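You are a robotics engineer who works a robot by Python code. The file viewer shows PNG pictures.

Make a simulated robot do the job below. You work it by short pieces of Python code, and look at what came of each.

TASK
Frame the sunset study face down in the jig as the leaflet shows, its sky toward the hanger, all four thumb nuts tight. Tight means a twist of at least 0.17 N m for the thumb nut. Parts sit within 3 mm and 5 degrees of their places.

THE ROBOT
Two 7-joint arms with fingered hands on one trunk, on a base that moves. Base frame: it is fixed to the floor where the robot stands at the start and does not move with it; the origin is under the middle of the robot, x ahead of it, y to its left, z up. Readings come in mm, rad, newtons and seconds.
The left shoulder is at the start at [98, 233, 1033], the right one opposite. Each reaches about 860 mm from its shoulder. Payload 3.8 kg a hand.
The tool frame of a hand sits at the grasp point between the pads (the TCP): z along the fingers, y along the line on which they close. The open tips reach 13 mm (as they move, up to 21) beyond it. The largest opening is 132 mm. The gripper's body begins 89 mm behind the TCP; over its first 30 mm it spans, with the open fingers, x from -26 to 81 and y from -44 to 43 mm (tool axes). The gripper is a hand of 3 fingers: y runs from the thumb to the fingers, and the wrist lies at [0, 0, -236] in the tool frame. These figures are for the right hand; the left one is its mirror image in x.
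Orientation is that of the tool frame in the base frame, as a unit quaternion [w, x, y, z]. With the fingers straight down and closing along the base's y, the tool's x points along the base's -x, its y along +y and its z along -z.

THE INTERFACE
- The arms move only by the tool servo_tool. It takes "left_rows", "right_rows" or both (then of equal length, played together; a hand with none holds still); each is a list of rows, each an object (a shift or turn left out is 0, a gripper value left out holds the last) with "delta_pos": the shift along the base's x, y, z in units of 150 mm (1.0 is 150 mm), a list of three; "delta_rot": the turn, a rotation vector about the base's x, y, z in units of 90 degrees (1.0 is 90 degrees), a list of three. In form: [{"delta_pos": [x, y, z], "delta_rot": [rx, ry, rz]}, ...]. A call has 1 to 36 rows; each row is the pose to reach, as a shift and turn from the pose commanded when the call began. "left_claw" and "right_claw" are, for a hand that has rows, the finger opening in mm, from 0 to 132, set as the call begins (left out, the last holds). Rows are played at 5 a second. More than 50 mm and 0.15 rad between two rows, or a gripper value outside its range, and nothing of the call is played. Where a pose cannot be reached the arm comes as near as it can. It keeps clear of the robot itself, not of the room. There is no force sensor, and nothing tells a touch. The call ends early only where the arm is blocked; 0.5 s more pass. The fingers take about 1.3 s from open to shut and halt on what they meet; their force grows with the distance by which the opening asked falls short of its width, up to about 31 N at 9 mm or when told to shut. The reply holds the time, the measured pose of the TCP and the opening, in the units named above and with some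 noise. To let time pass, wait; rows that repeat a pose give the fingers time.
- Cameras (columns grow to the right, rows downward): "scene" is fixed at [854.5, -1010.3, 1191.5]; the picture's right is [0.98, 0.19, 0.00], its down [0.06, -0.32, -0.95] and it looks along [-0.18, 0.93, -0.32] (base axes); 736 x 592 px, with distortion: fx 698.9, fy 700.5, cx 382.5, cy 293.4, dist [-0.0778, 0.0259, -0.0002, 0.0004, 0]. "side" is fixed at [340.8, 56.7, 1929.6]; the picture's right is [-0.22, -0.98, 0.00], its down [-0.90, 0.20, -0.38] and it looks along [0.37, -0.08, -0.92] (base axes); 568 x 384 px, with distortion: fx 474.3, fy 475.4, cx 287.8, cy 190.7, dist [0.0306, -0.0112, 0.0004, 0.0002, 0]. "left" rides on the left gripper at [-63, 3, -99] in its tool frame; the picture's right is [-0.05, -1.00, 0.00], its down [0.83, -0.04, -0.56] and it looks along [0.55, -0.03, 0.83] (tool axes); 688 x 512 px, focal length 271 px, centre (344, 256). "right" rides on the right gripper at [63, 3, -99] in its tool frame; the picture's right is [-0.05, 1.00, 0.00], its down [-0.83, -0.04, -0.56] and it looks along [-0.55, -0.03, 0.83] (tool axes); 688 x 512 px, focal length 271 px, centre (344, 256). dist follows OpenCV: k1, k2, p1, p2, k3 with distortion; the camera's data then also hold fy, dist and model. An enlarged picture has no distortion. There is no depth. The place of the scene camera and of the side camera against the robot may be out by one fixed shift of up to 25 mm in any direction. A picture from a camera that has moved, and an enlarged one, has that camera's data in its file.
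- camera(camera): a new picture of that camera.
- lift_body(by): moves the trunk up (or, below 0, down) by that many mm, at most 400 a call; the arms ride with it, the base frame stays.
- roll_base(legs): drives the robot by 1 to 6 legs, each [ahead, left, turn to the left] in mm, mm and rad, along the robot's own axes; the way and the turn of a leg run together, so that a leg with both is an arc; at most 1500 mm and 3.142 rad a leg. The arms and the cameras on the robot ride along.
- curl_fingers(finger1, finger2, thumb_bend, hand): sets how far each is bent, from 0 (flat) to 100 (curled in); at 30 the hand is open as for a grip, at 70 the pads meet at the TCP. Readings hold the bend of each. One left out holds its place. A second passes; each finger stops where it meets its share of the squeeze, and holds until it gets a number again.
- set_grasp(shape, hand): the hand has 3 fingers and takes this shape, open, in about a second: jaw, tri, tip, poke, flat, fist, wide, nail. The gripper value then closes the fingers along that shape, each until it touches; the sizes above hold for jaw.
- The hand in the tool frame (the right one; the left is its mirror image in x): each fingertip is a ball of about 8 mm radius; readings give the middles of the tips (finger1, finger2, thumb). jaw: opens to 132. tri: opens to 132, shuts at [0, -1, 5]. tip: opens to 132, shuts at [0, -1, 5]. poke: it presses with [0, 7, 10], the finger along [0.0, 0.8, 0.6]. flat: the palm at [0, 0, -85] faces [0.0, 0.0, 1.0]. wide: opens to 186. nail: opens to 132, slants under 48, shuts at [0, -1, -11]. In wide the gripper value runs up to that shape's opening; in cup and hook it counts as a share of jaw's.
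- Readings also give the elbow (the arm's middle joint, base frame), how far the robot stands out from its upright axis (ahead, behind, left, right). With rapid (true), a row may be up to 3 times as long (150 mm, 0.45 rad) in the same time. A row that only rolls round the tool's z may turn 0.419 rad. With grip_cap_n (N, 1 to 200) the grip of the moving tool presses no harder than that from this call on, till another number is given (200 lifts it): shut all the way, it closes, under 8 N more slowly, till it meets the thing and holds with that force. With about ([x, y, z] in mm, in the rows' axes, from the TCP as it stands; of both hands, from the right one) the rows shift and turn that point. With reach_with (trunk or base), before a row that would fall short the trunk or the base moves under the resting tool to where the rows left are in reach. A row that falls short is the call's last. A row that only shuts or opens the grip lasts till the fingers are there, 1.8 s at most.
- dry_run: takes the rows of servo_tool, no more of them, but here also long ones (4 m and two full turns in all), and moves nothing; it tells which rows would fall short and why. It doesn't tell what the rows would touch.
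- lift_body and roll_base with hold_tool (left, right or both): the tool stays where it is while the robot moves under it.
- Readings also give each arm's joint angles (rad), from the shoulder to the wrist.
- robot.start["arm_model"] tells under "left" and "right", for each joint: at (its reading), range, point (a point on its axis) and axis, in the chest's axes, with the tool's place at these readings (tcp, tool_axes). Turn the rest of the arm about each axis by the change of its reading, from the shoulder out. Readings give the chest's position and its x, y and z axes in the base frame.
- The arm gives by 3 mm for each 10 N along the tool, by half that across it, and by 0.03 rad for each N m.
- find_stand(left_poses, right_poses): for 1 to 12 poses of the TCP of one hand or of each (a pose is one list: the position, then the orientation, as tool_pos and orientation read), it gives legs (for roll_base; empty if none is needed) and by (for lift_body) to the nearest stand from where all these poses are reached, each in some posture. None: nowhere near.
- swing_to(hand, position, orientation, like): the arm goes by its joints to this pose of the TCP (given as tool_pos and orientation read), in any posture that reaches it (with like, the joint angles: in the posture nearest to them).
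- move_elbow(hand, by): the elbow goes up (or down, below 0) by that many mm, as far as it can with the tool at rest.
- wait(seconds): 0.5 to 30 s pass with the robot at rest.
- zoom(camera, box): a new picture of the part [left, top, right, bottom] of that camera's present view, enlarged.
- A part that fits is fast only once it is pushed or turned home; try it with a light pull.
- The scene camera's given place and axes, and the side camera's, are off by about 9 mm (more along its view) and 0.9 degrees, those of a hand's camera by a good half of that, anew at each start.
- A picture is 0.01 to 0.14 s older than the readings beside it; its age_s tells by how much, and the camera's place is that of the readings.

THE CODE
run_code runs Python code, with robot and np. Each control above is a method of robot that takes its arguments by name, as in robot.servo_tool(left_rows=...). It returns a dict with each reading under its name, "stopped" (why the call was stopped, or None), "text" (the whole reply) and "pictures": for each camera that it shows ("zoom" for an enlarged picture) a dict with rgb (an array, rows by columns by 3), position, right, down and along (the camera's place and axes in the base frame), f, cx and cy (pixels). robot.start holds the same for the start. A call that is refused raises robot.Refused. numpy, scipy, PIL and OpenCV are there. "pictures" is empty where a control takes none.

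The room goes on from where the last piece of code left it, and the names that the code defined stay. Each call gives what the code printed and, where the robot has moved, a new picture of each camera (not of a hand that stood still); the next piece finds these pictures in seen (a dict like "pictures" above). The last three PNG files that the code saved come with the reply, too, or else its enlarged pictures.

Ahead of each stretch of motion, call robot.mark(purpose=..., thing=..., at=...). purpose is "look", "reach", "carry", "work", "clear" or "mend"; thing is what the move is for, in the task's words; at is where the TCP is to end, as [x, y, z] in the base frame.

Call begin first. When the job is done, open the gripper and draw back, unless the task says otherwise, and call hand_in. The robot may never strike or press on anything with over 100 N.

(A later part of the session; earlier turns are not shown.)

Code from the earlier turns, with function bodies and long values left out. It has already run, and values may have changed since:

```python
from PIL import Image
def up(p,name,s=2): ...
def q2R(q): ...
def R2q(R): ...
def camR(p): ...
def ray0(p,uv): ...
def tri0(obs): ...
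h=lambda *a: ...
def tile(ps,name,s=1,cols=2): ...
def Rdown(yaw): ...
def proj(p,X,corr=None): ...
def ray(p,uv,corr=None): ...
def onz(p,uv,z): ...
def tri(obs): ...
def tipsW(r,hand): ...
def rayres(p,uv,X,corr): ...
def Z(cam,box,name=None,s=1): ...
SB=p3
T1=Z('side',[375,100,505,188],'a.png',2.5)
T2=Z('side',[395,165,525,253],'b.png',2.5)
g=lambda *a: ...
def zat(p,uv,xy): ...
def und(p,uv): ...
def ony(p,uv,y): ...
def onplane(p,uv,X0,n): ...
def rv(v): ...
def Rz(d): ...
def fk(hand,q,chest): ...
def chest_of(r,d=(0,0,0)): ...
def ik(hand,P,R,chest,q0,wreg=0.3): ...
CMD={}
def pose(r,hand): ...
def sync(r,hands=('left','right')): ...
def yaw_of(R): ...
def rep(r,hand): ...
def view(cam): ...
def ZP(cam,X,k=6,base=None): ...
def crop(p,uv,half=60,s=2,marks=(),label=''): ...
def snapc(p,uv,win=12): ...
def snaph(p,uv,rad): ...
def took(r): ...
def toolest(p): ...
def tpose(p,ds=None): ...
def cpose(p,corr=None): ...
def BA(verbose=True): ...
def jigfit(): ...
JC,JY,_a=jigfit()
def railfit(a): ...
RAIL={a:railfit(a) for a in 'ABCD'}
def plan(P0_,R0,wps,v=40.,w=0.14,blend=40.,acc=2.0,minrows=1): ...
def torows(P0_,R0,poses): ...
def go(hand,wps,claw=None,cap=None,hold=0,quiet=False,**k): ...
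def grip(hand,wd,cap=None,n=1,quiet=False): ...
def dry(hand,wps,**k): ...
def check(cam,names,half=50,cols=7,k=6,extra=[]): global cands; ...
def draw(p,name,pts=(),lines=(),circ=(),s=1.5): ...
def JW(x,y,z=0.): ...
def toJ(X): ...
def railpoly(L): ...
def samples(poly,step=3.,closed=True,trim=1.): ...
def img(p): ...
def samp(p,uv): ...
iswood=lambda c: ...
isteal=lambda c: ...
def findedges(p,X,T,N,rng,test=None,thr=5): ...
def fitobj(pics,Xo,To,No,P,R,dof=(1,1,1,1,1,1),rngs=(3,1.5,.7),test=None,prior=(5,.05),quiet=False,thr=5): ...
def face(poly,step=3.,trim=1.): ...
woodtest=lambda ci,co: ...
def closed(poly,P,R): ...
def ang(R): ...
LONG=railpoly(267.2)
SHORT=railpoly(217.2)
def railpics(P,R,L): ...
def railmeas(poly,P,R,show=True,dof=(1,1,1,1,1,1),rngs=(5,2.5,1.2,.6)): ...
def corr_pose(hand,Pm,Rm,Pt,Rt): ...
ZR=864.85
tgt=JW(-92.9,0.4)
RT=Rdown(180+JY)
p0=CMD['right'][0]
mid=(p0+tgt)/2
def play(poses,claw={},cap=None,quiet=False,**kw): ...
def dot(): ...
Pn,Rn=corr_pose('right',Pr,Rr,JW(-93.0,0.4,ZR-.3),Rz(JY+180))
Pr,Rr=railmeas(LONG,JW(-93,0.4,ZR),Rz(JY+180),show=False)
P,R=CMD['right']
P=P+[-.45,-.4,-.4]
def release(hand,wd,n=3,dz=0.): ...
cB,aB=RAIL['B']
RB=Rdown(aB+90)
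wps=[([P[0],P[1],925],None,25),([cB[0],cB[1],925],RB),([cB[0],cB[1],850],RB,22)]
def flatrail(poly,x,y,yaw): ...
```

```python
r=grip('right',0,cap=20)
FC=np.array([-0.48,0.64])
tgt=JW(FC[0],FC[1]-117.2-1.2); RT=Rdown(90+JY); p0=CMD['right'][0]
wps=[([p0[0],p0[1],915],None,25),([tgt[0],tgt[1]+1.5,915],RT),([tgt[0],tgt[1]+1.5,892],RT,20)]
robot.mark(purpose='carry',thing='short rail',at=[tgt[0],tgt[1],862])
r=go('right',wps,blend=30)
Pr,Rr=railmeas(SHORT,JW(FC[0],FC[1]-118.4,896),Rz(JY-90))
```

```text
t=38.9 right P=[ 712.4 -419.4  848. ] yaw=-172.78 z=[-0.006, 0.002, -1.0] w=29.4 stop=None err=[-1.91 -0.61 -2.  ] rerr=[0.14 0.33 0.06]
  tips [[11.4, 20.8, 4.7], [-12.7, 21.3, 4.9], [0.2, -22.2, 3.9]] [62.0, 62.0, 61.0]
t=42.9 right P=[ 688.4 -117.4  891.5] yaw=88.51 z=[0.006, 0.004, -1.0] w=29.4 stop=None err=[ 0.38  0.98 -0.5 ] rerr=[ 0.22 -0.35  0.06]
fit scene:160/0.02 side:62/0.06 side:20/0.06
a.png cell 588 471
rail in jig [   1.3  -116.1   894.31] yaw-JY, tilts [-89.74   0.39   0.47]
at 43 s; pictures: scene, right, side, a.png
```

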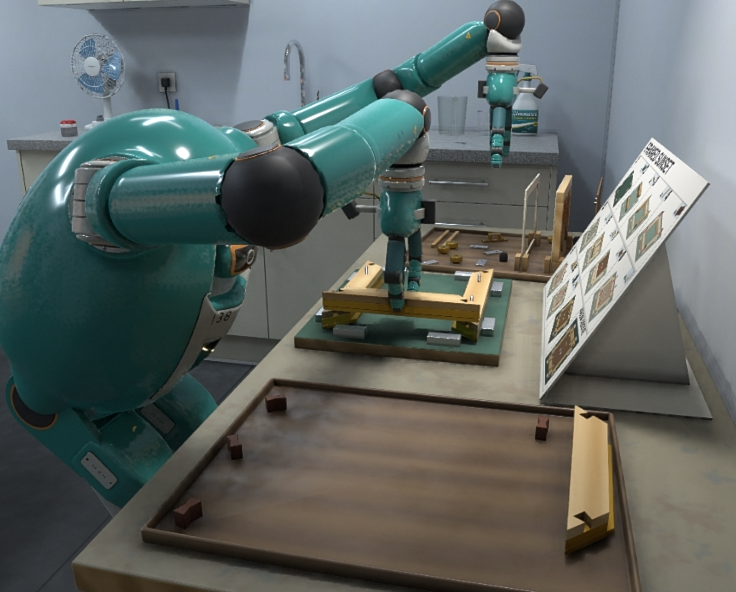

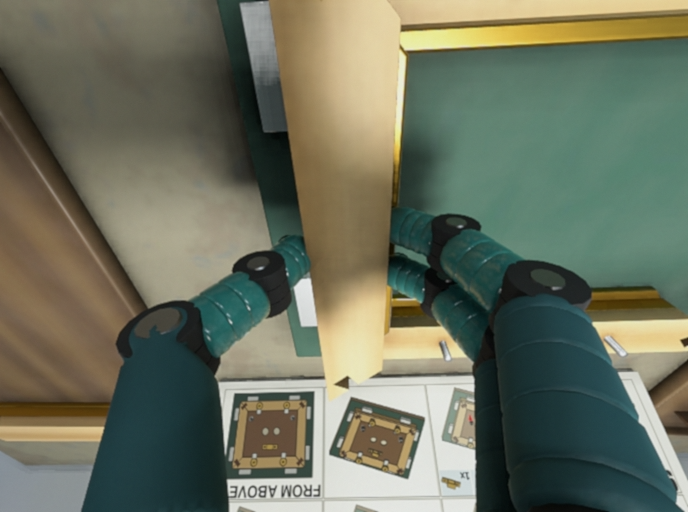

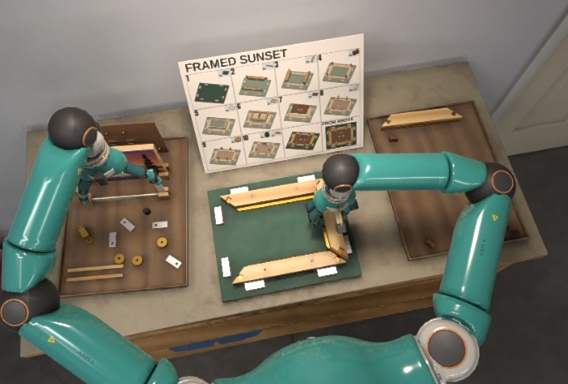

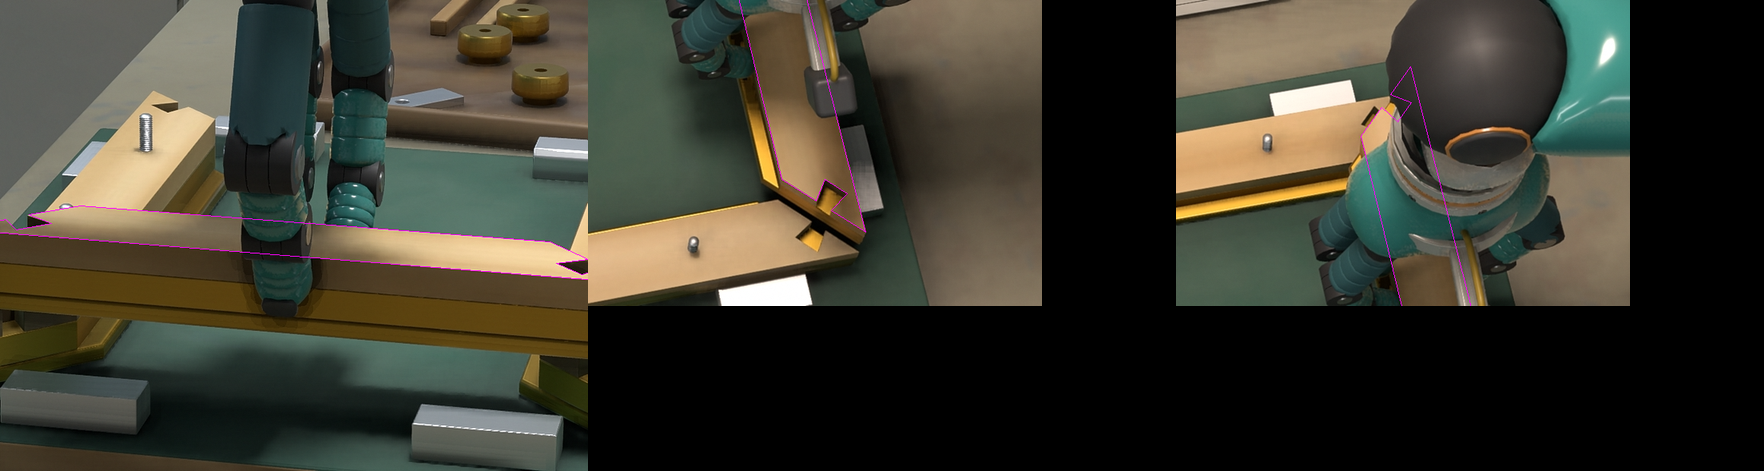

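```python
def railpics(P,R,L):
    ends=[P+R@np.array([0,s*(L/2-45),0]) for s in(-1,1)]
    return ([ZP('scene',P,5.5)] if L>250 else [ZP('scene',e,6) for e in ends])+[ZP('side',e,6) for e in ends]
Pn,Rn=corr_pose('right',Pr,Rr,JW(FC[0],FC[1]-117.2-1.3,ZR+.8),Rz(JY-90))
r=go('right',[(Pn+[0,0,27],Rn,4),(Pn,Rn,7)],blend=1,acc=1)
Pr,Rr=railmeas(SHORT,JW(FC[0],FC[1]-118.4,ZR+.8),Rz(JY-90),rngs=(2,1,.5),show=False); dot()
```

```text
t=44.4 right P=[ 686.9 -120.2  862.1] yaw=88.17 z=[0.014, 0.008, -1.0] w=29.4 stop=None err=[ 0.69 -0.14 -1.23] rerr=[-0.02 -0.41 -0.03]
fit scene:81/0.03 scene:91/0.02 side:56/0.06 side:20/0.03
rail in jig [  -0.2  -117.85  865.23] yaw-JY, tilts [-89.98  -0.11   0.33]
at 44 s; pictures: scene, right, side, dot.png
```

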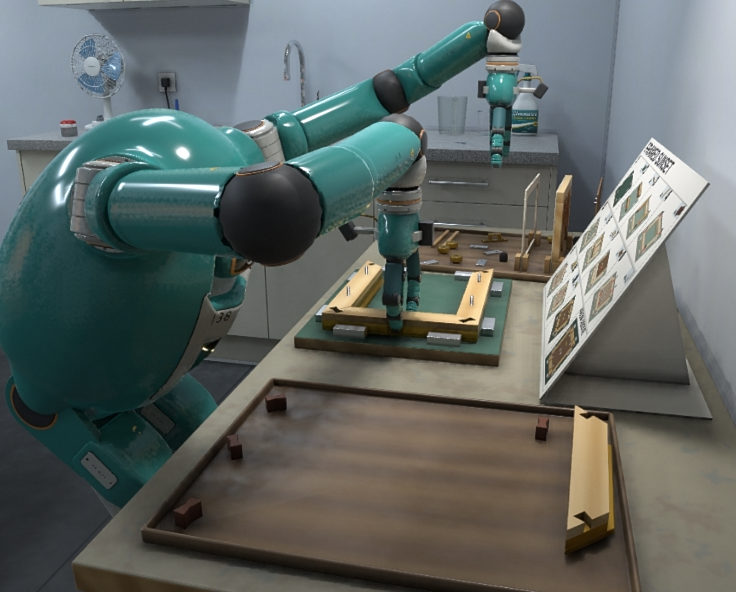

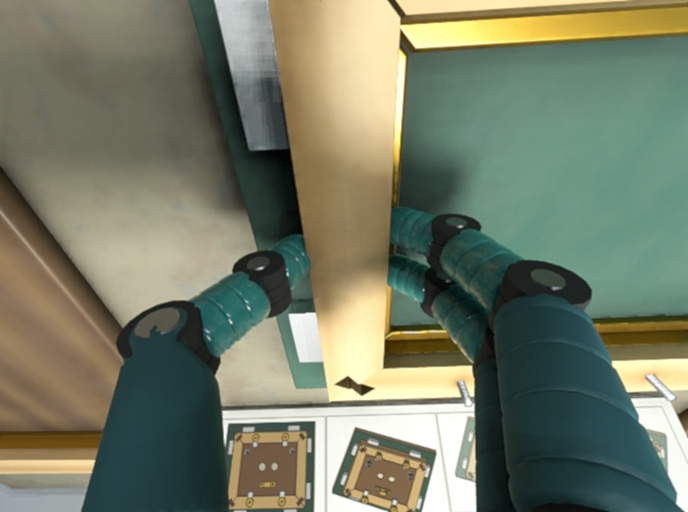

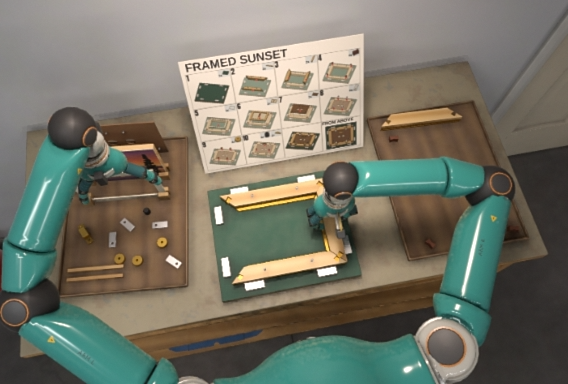

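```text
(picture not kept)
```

```python
Pn,Rn=corr_pose('right',Pr,Rr,JW(-0.8,-116.75,ZR-.3),Rz(JY-90))
robot.mark(purpose='carry',thing='short rail',at=[float(a) for a in Pn])
r=play({'right':[(Pn,Rn)]*2})
Pr,Rr=railmeas(SHORT,JW(-.8,-116.8,ZR),Rz(JY-90),rngs=(2,1,.5),show=False); dot()
print('rim',tri([(SB,h(1150,232)),(Z('side',[350,95,560,265]),h(199,106))]),onz(T1,g(500,90),836),onz(T1,g(1065,12),836))
cD,aD=RAIL['D']; RD=Rdown(aD+90); P=CMD['right'][0]
wps=[([P[0],P[1],925],None,25),([cD[0],cD[1],925],RD),([cD[0],cD[1],851],RD,22)]
dry('right',wps,blend=30)
```

```text
t=45.2 right P=[ 684.6 -119.2  860.7] yaw=88.06 z=[0.014, 0.014, -1.0] w=29.4 stop=None err=[-1.04 -0.27 -1.96] rerr=[-0.01 -0.53 -0.12]
fit scene:75/0.03 scene:99/0.03 side:51/0.08 side:24/0.03
rail in jig [  -1.35 -117.23  864.87] yaw-JY, tilts [-89.86   0.05  -0.07]
rim (array([ 954.52, -296.54,  833.58]), array([0.37, 0.37])) [ 953.39 -442.98  836.  ] [ 944.84 -588.65  836.  ]
18 right hand would fall short: row 14, 15, 16, 17, 18 (row 14: joint 7 at its end (1 is at the shoulder); short by 4.0 mm and 0.017 rad; another posture of the arm reaches the last pose; with reach_with the robot looks for a place from which the rows are in reach)
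right fingertips at the last pose, as now bent (base frame): [[899.0, -438.0, 845.0], [901.0, -414.0, 846.0], [944.0, -430.0, 847.0]]
at 45 s; pictures: scene, side, dot.png
```

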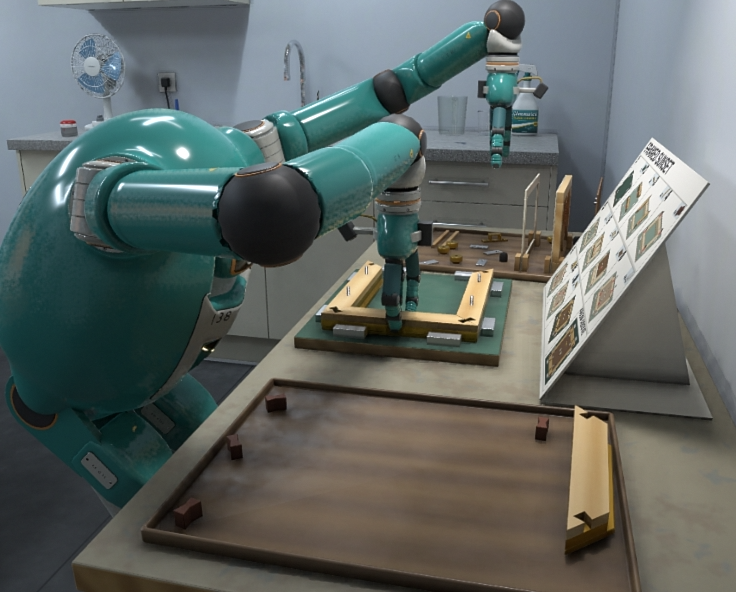

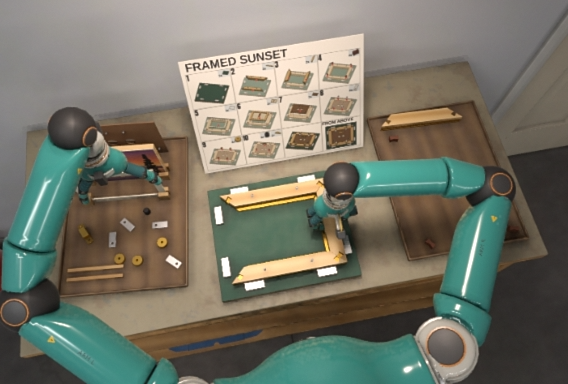

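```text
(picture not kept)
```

```python
axD=np.array([np.cos(np.radians(aD)),np.sin(np.radians(aD)),0])
for lean in (3,5,7):
    RDl=rv(-axD*np.radians(lean))@RD
    wps=[([P[0],P[1],925],None,25),([cD[0]-6,cD[1],925],RDl),([cD[0],cD[1],851],RDl,22)]
    print(lean,RDl[:,2]); dry('right',wps,blend=30)
```

```text
3 [ 0.05 -0.   -1.  ]
18 every row is in reach
right fingertips at the last pose, as now bent (base frame): [[899.0, -438.0, 844.0], [901.0, -414.0, 844.0], [944.0, -430.0, 849.0]]
5 [ 0.09 -0.01 -1.  ]
18 every row is in reach
right fingertips at the last pose, as now bent (base frame): [[899.0, -438.0, 844.0], [901.0, -414.0, 844.0], [944.0, -430.0, 849.0]]
7 [ 0.12 -0.01 -0.99]
18 every row is in reach
right fingertips at the last pose, as now bent (base frame): [[899.0, -438.0, 843.0], [901.0, -414.0, 843.0], [944.0, -430.0, 850.0]]
at 45 s; pictures: scene, side
```

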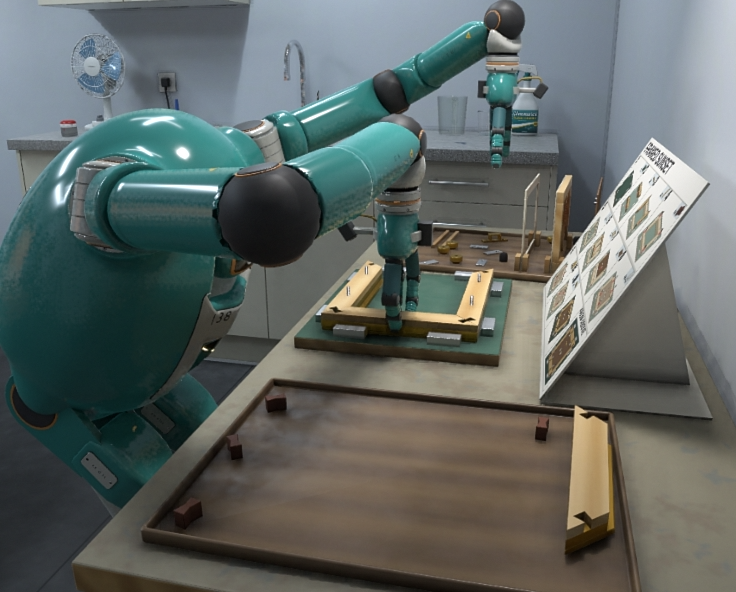

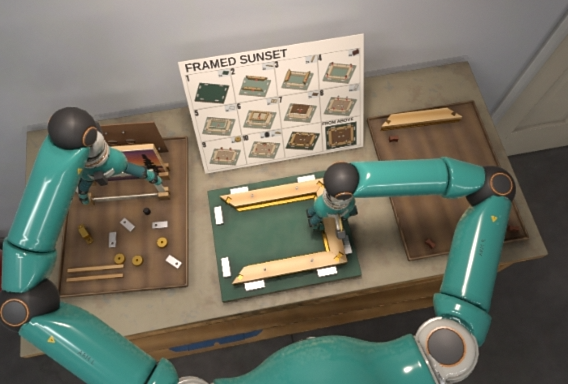

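```python
robot.mark(purpose='clear',thing='short rail',at=[float(P[0]),float(P[1]),925])
release('right',50)
RDl=rv(-axD*np.radians(4))@RD
wps=[([P[0],P[1],925],None,25),([cD[0]-4,cD[1],925],RDl),([cD[0],cD[1],850],RDl,22)]
robot.mark(purpose='reach',thing='short rail',at=[cD[0],cD[1],850])
r=go('right',wps,blend=30)
RR_=flatrail(SHORT,-1.3,-117.2,-90); dot()
```

```text
open 49.4
t=50.8 right P=[ 921.1 -426.4  848.6] yaw=175.28 z=[0.068, 0.0, -0.998] w=49.3 stop=None err=[ 0.37  1.78 -1.4 ] rerr=[0.33 0.09 0.05]
fit scene:136/0.05 scene:144/0.05 side:108/0.04 side:119/0.04
rail in jig [  -1.37 -117.28  864.85] yaw-JY, tilts [-89.92   0.     0.  ]
at 51 s; pictures: scene, right, side, dot.png
```

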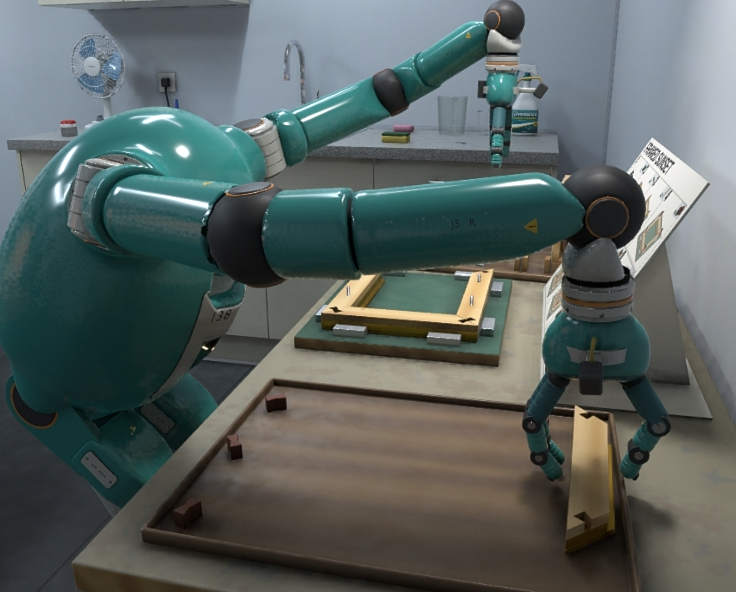

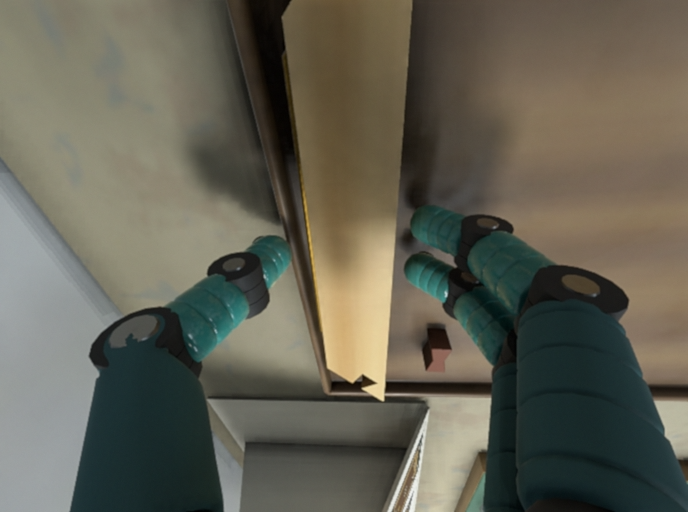

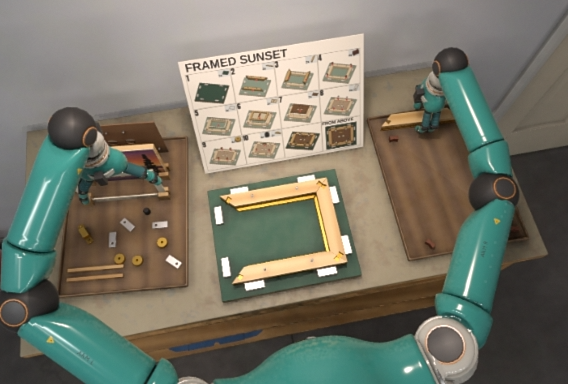

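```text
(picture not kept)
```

```python
r=grip('right',0,cap=20)
tgt=JW(-0.4,118.5); D=Rz(JY+90-(aD+90)); RT=D@RDl; p0=CMD['right'][0]
wps=[([p0[0]-3,p0[1],920],None,25),([780,-310,920],Rz(-28)@RDl),([tgt[0],tgt[1]-1,920],RT),([tgt[0],tgt[1]-1,893],RT,20)]
dry('right',wps,blend=40)
robot.mark(purpose='carry',thing='short rail',at=[tgt[0],tgt[1],862])
r=go('right',wps,blend=40)
Pr,Rr=railmeas(SHORT,JW(-.4,118.4,896),Rz(JY+90))
```

```text
t=52.1 right P=[ 921.1 -426.3  848.9] yaw=175.28 z=[0.068, 0.0, -0.998] w=27.7 stop=None err=[ 0.37  1.88 -1.1 ] rerr=[0.33 0.09 0.05]
  tips [[12.5, 22.2, 5.4], [-12.5, 23.0, 5.1], [-0.7, -23.0, 3.4]] [62.0, 62.0, 61.0]
21 every row is in reach
right fingertips at the last pose, as now bent (base frame): [[683.0, 137.0, 886.0], [707.0, 137.0, 886.0], [694.0, 92.0, 890.0]]
t=56.8 right P=[694.5 114.5 892.5] yaw=88.62 z=[0.001, -0.066, -0.998] w=28.0 stop=None err=[ 0.01 -0.8  -0.5 ] rerr=[ 0.21 -0.17  0.18]
fit scene:130/0.04 scene:112/0.05 side:7/0.04 side:101/0.05
a.png cell 588 471
rail in jig [  0.29 118.28 895.65] yaw-JY, tilts [90.95  0.36  2.05]
at 57 s; pictures: scene, right, side, a.png
```

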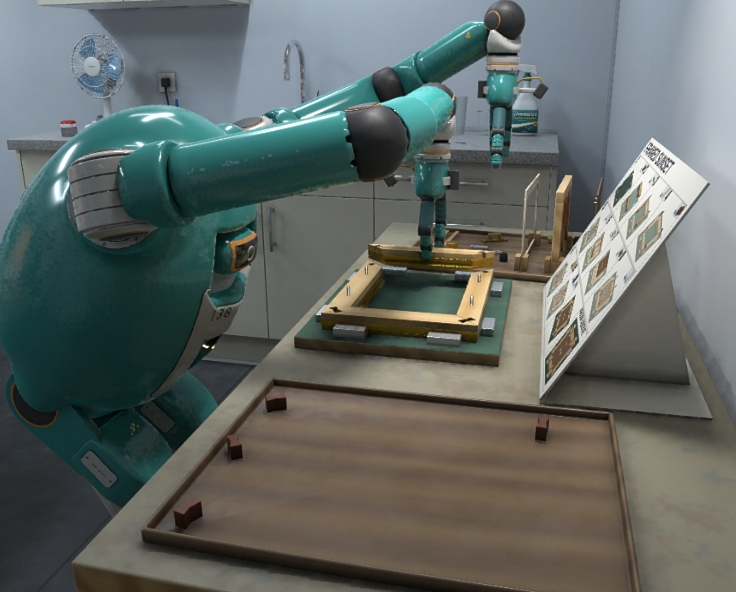

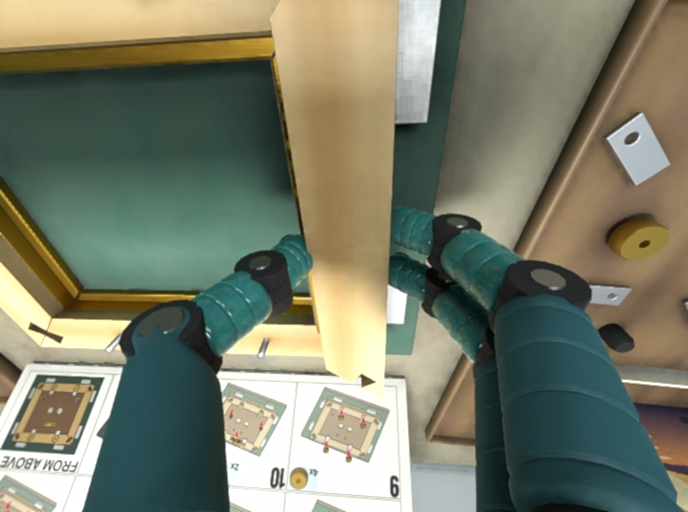

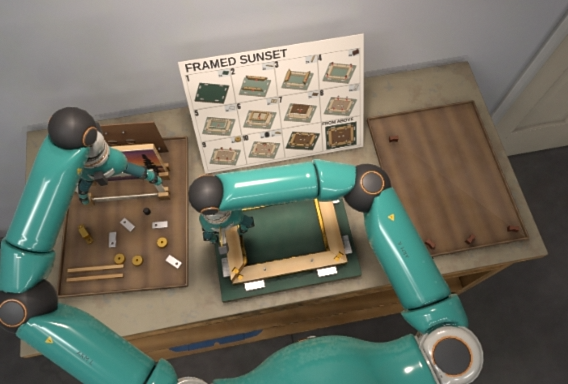

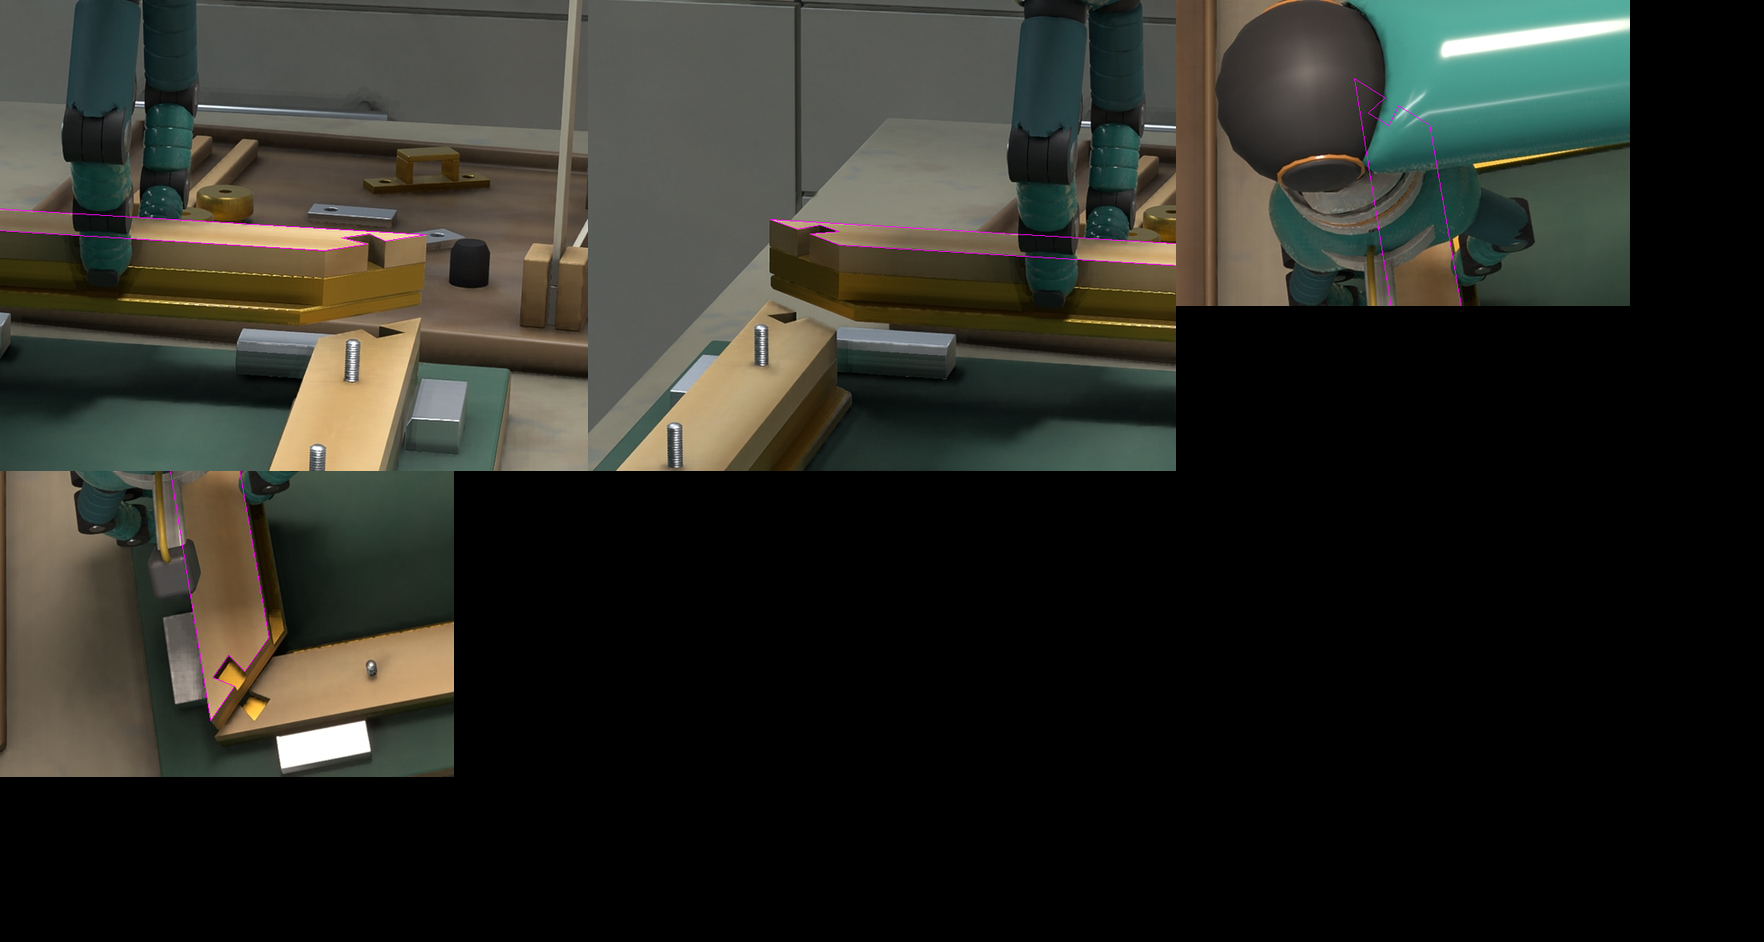

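```python
Pn,Rn=corr_pose('right',Pr,Rr,JW(-.15,118.4,ZR+.3),Rz(JY+90))
r=go('right',[(Pn+[0,.6,28.5],Rn,2),(Pn+[0,.5,13],Rn,6),(Pn,Rn,6)],blend=.5,acc=1)
Pr,Rr=railmeas(SHORT,JW(-.15,118.4,ZR+.3),Rz(JY+90),rngs=(2,1,.5),show=False); dot()
RN=flatrail(LONG,-92.8,.9,180); RF=flatrail(LONG,91.8,.4,0)
```

```text
t=58.5 right P=[693.1 117.3 861.9] yaw=87.70 z=[0.003, -0.034, -0.999] w=28.1 stop=None err=[-0.96  1.76 -0.57] rerr=[0.   0.04 0.21]
fit scene:124/0.04 scene:122/0.04 side:5/0.17 side:94/0.04
rail in jig [ -1.21 118.43 865.77] yaw-JY, tilts [89.99  0.31  1.45]
fit scene:274/0.03 side:162/0.04 side:168/0.04
rail in jig [-92.88  -0.14 864.85] yaw-JY, tilts [179.98   0.     0.  ]
fit scene:291/0.03
rail in jig [ 92.     0.42 864.85] yaw-JY, tilts [-0.18  0.    0.  ]
at 59 s; pictures: scene, right, side, dot.png
```

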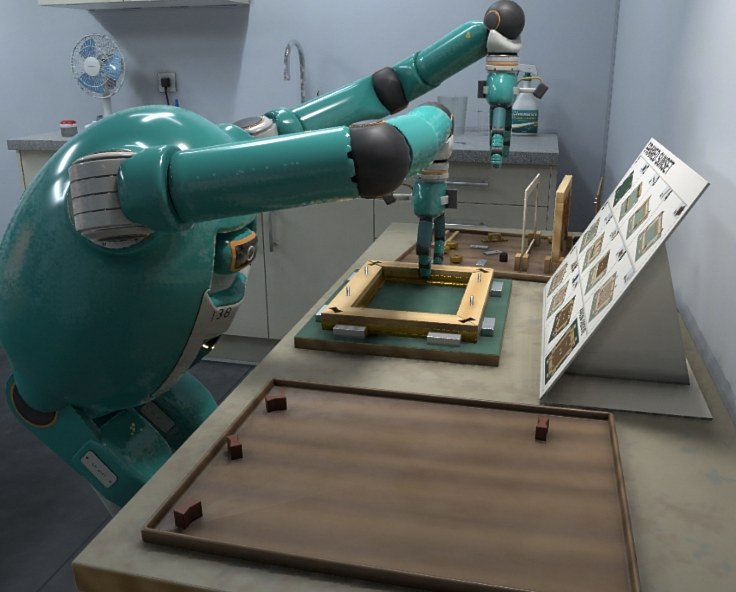

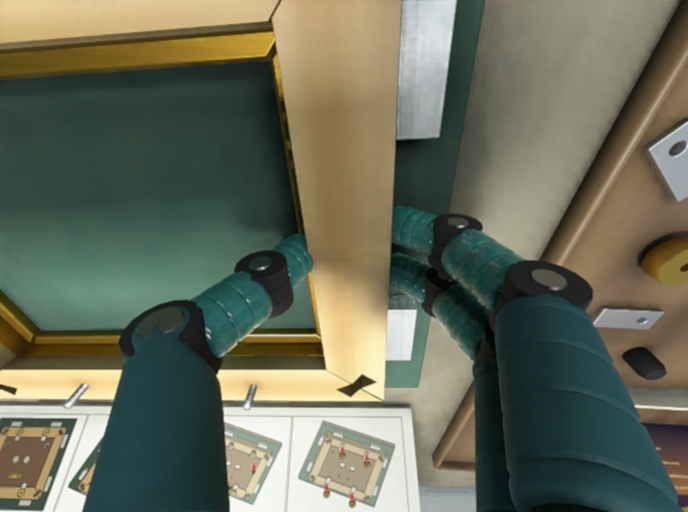

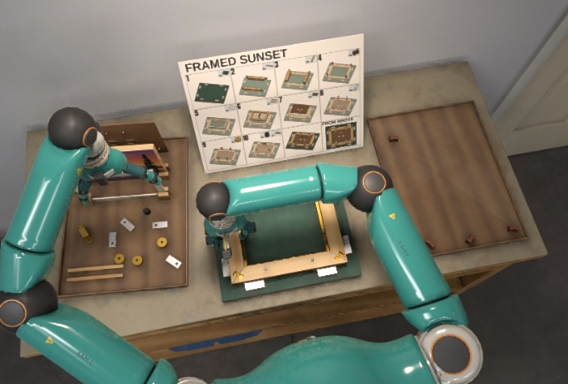

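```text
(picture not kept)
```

```python
P,R=CMD['right']; P=P+[.3,-.7,-.8]; r=play({'right':[(P,R)]},quiet=True)
robot.mark(purpose='clear',thing='short rail',at=[float(P[0]),float(P[1]),925])
release('right',50)
def keypoly(L=21.4,w=10.2,n=6.4): return np.array([[L/2,-w/2,0],[L/2,w/2,0],[0,n/2,0],[-L/2,w/2,0],[-L/2,-w/2,0],[0,-n/2,0]])
KT=841.8
Kinit={}
for nm,p,us in (('K1',T2,[(376,798),(341,831),(417,897),(452,866)]),('K2',T2,[(843,745),(884,778),(826,845),(787,812)]),('K3',T2,[(1248,654),(1251,697),(1349,703),(1346,660)]),('K4',T1,[(166,392),(171,433),(261,423),(255,384)])):
    c=np.array([onz(p,g(*u),KT) for u in us]); d=(c[2]+c[3]-c[0]-c[1])/2
    if nm=='K2': d=(c[2]+c[3]-c[0]-c[1])/2
    Kinit[nm]=(c.mean(0),np.degrees(np.arctan2(d[1],d[0]))); print(nm,Kinit[nm],np.linalg.norm(d),np.linalg.norm(c[0]-c[1]))
KP={nm:[ZP('scene',Kinit[nm][0],8),ZP('side',Kinit[nm][0],8)] for nm in Kinit}
keytest=lambda ci,co: bool(ci[0]>ci[1]*1.35) and not isteal(co)
KEY={};cs=[]
for nm in Kinit:
    P_,R_=fitobj(KP[nm],*face(keypoly(),1.),Kinit[nm][0],Rz(Kinit[nm][1]),dof=(1,1,1,0,0,1),rngs=(1.5,.8,.5),test=keytest,thr=2.5); KEY[nm]=(P_,ang(R_)[0]); print(nm,KEY[nm])
    for p in KP[nm]:
        q=dict(p); q['rgb']=draw(p,None,lines=[closed(keypoly(),P_,R_)],s=3); cs.append(crop(q,proj(p,P_)*3,(330 if p['cam']=='scene' else 170),170/(330 if p['cam']=='scene' else 170)))
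tile(cs,'a.png',cols=4)
```

```text
open 49.6
K1 (array([ 585.77, -344.24,  841.8 ]), np.float64(-148.05946115935075)) 21.306656960322442 11.407137347010659
K2 (array([ 576.61, -442.53,  841.8 ]), np.float64(123.63134748033453)) 21.368009114473285 10.964807540973025
K3 (array([ 580.03, -552.77,  841.8 ]), np.float64(-106.10064144448779)) 21.55003233677943 10.116196274634854
K4 (array([ 879.36, -344.14,  841.8 ]), np.float64(-95.91454900191982)) 21.92353730877491 11.256784329601139
fit scene:60/0.06 side:60/0.16
K1 (array([ 585.69, -344.19,  841.87]), np.float64(-148.62059273938775))
fit scene:60/0.10 side:60/0.17
K2 (array([ 576.54, -442.16,  841.83]), np.float64(123.004297389989))
fit scene:32/0.09 side:60/0.21
K3 (array([ 579.67, -552.6 ,  841.27]), np.float64(-106.98268177969877))
fit scene:57/0.09 side:60/0.16
K4 (array([ 879.38, -344.4 ,  841.7 ]), np.float64(-97.95514848127083))
a.png cell 340 340
at 61 s; pictures: scene, right, side, a.png
```

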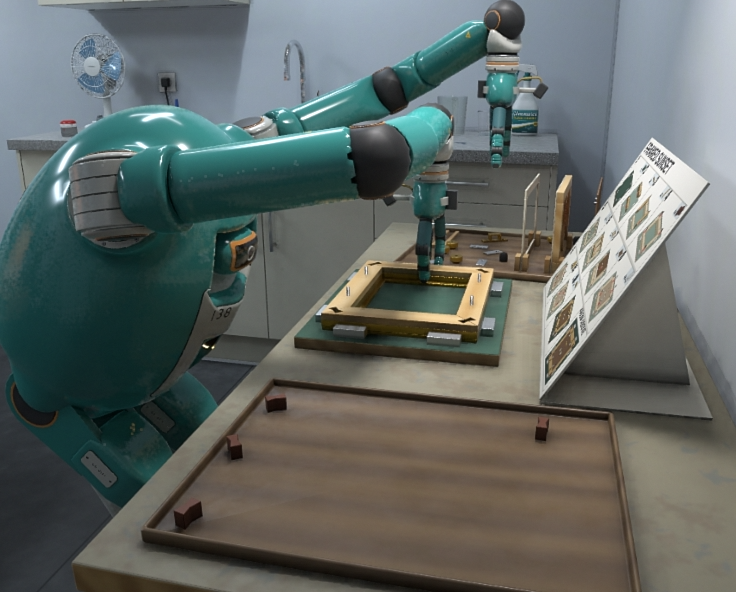

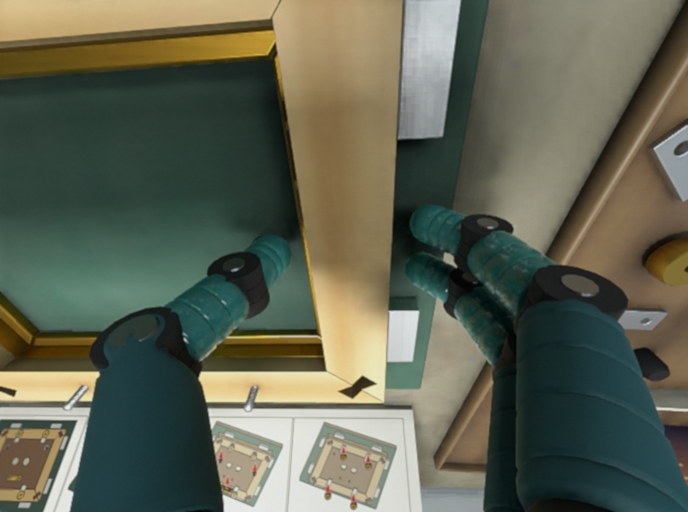

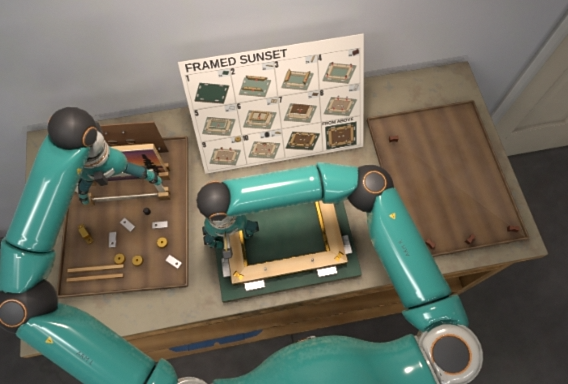

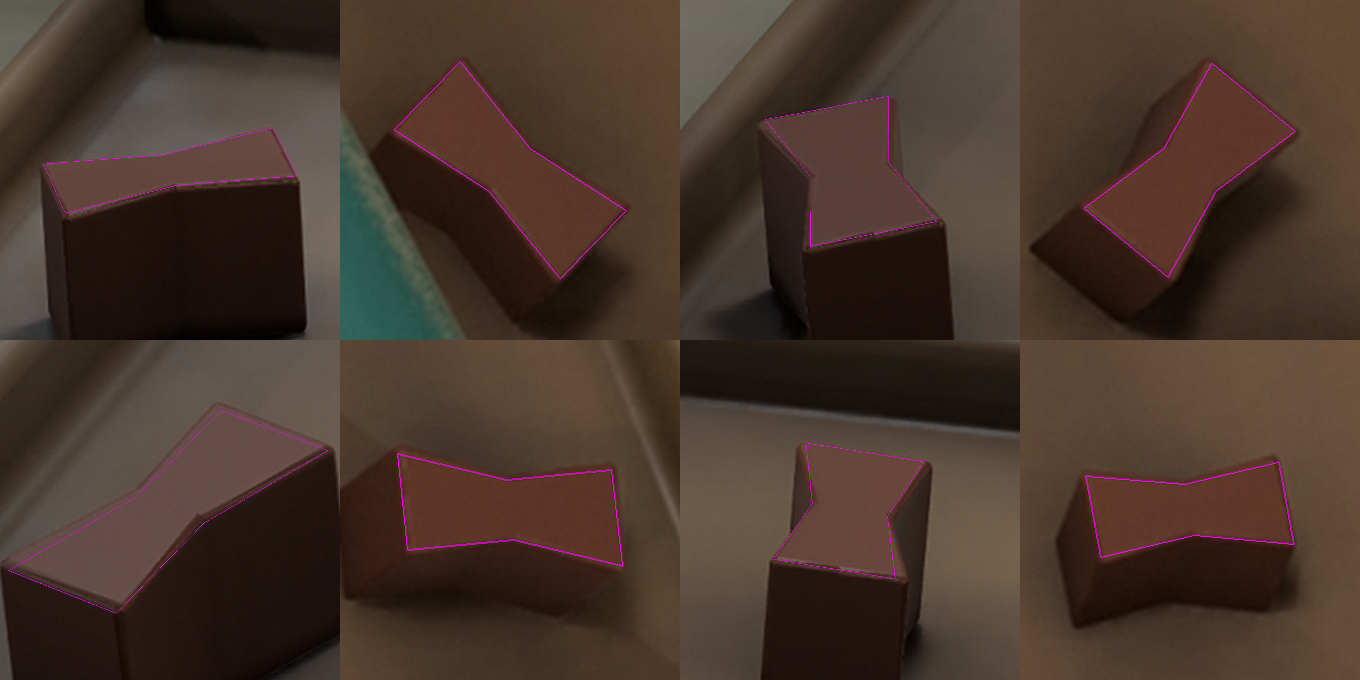

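```python
KPOLY=keypoly(22,11.1,7.0)
for nm in Kinit:
    P_,R_=fitobj(KP[nm],*face(KPOLY,1.),[*KEY[nm][0][:2],KT],Rz(KEY[nm][1]),dof=(1,1,0,0,0,1),rngs=(.8,.5),test=keytest,thr=2.5); KEY[nm]=(P_,ang(R_)[0]); print(nm,KEY[nm])
P,R=CMD['right']; c,a=KEY['K1']; RK=Rdown(a+270)
wps=[([P[0],P[1],925],None,25),([c[0],c[1],925],RK),([c[0],c[1],880],RK,22)]
dry('right',wps,blend=30)
robot.mark(purpose='reach',thing='butterfly key',at=[c[0],c[1],844])
r=go('right',wps,blend=30)
r=took(robot.set_grasp(shape='tip',hand='right')); print(r['text'])
```

```text
fit scene:66/0.12 side:66/0.19
K1 (array([ 585.5 , -344.29,  841.8 ]), np.float64(-148.62738253175))
fit scene:66/0.07 side:66/0.10
K2 (array([ 576.67, -442.44,  841.8 ]), np.float64(124.43892759983653))
fit scene:35/0.09 side:66/0.10
K3 (array([ 579.73, -552.63,  841.8 ]), np.float64(-106.27565020614944))
fit scene:66/0.19 side:66/0.16
K4 (array([ 879.46, -344.43,  841.8 ]), np.float64(-96.1299013257914))
18 every row is in reach
right fingertips at the last pose, as now bent (base frame): [[558.0, -322.0, 873.0], [579.0, -310.0, 874.0], [603.0, -373.0, 875.0]]
t=64.6 right P=[ 584.6 -345.4  878.9] yaw=121.10 z=[0.007, 0.006, -1.0] w=49.7 stop=None err=[-0.9  -1.11 -1.1 ] rerr=[ 0.34 -0.38 -0.27]
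t: 65.5
left_tool_pos: [795.6, 316.0, 1028.3]
left_orientation: [0.0, -0.001, 1.0, 0.0]
left_grip_width: 132.1
left_shape: jaw
left_bend: [30.0, 30.0, 30.0]
left_fingertips: [[-11.6, 74.0, 5.1], [11.6, 74.2, 4.9], [-0.3, -75.6, 4.3]]
left_joint angles: [2.218, 1.358, -1.124, 1.419, -1.342, 1.993, -0.929]
left_elbow: [561.4, 452.4, 1136.4]
right_tool_pos: [584.7, -345.1, 879.1]
right_orientation: [0.004, -0.268, 0.963, 0.002]
right_grip_width: 131.1
right_shape: tip
right_bend: [31.0, 31.0, 32.0]
right_fingertips: [[12.3, 73.2, 4.6], [-11.9, 72.9, 6.1], [0.1, -75.1, 3.6]]
right_joint angles: [1.794, 2.075, -1.1, 2.417, 1.929, -1.452, -1.304]
right_elbow: [360.6, -540.8, 1135.0]
trunk travel left (down, up): [-330.0, 152.0]
robot x, y, heading: [251.1, -1.9, -0.002]
stands out: [633.0, 282.0, 521.0, 618.0]
chest position: [298.1, -0.8, 1031.6]
chest axes: [[0.8613, -0.0007, -0.5081], [0.0008, 1.0, 0.0], [0.5081, -0.0004, 0.8613]]
at 65 s; pictures: scene, right, side
```

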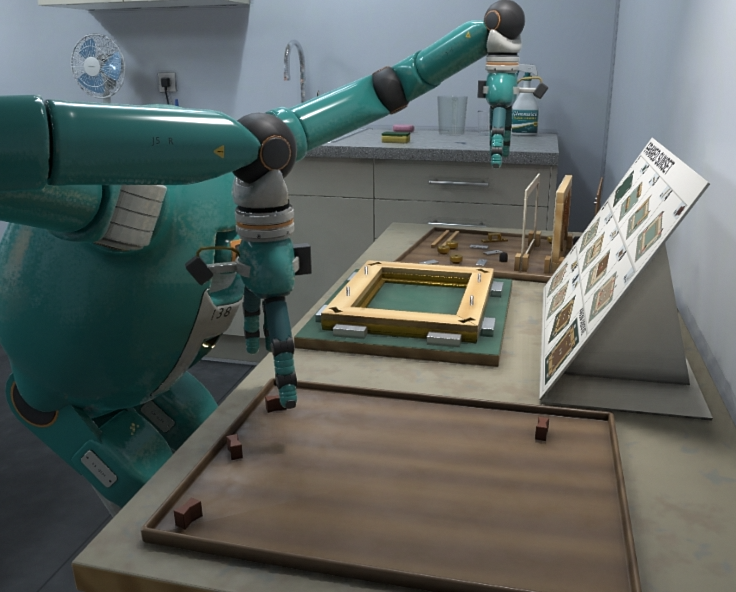

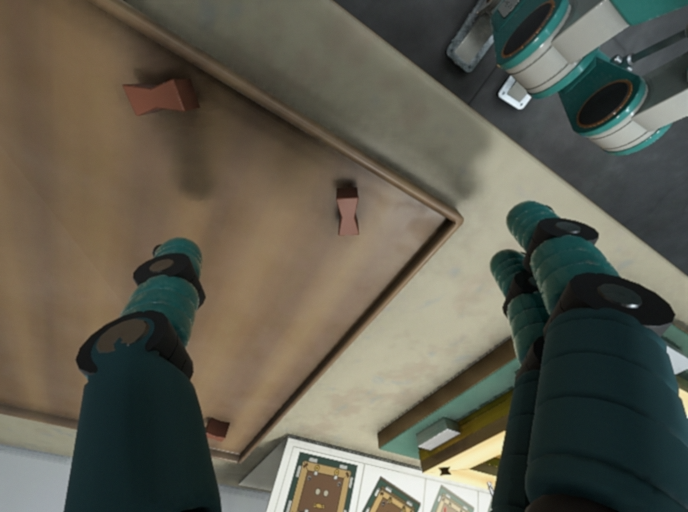

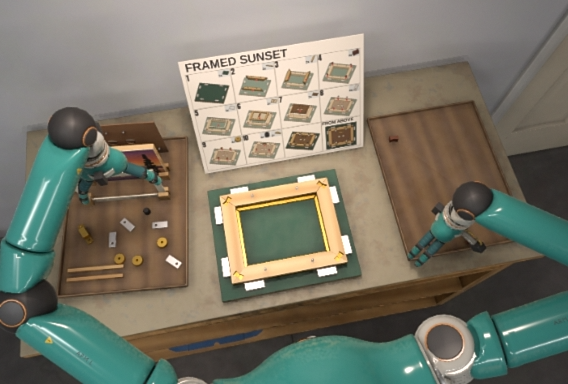

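```python
r=go('right',[([c[0]+.5,c[1]+.5,862],RK,5)],claw=26,minrows=6); print(r['right_fingertips'])
RN=flatrail(LONG,-92.8,0,180); RF=flatrail(LONG,92,.4,0); RR_=flatrail(SHORT,-1.3,-117.2,-90); RL=flatrail(SHORT,-1,117.8,90)
CORN={'NR':(-1,-1),'FR':(1,-1),'FL':(1,1),'NL':(-1,1)}
cs=[]
for nm,(sx,sy) in CORN.items():
    X=JW(sx*92.2-.5,sy*117.2,ZR); p=ZP('side',X,9); cs.append(crop(p,proj(p,X),95,1.8,label=nm))
tile(cs,'a.png',cols=4)
draw(ZP('scene',CMD['right'][0]+[0,0,5],6),'b.png',s=1);
```

```text
t=67.2 right P=[ 586.  -344.1  861.1] yaw=121.10 z=[0.007, 0.006, -1.0] w=39.1 stop=None err=[ 0.   -0.31 -0.9 ] rerr=[ 0.34 -0.38 -0.27]
[[11.6, 24.4, 6.0], [-12.2, 23.2, 5.2], [0.0, -33.6, 5.6]]
fit scene:274/0.04 side:153/0.11 side:159/0.07
rail in jig [-92.9   -0.27 864.85] yaw-JY, tilts [180.02   0.     0.  ]
fit scene:290/0.06 side:155/0.07 side:150/0.05
rail in jig [ 92.06   0.29 864.85] yaw-JY, tilts [-0.17  0.    0.  ]
fit scene:138/0.05 scene:142/0.05 side:108/0.04 side:120/0.04
rail in jig [  -0.87 -117.95  864.85] yaw-JY, tilts [-89.93   0.     0.  ]
fit scene:158/0.06 scene:158/0.05 side:140/0.03 side:131/0.02
rail in jig [ -0.9  117.67 864.85] yaw-JY, tilts [89.93  0.    0.  ]
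a.png cell 342 342
at 67 s; pictures: scene, right, side, a.png, b.png
```

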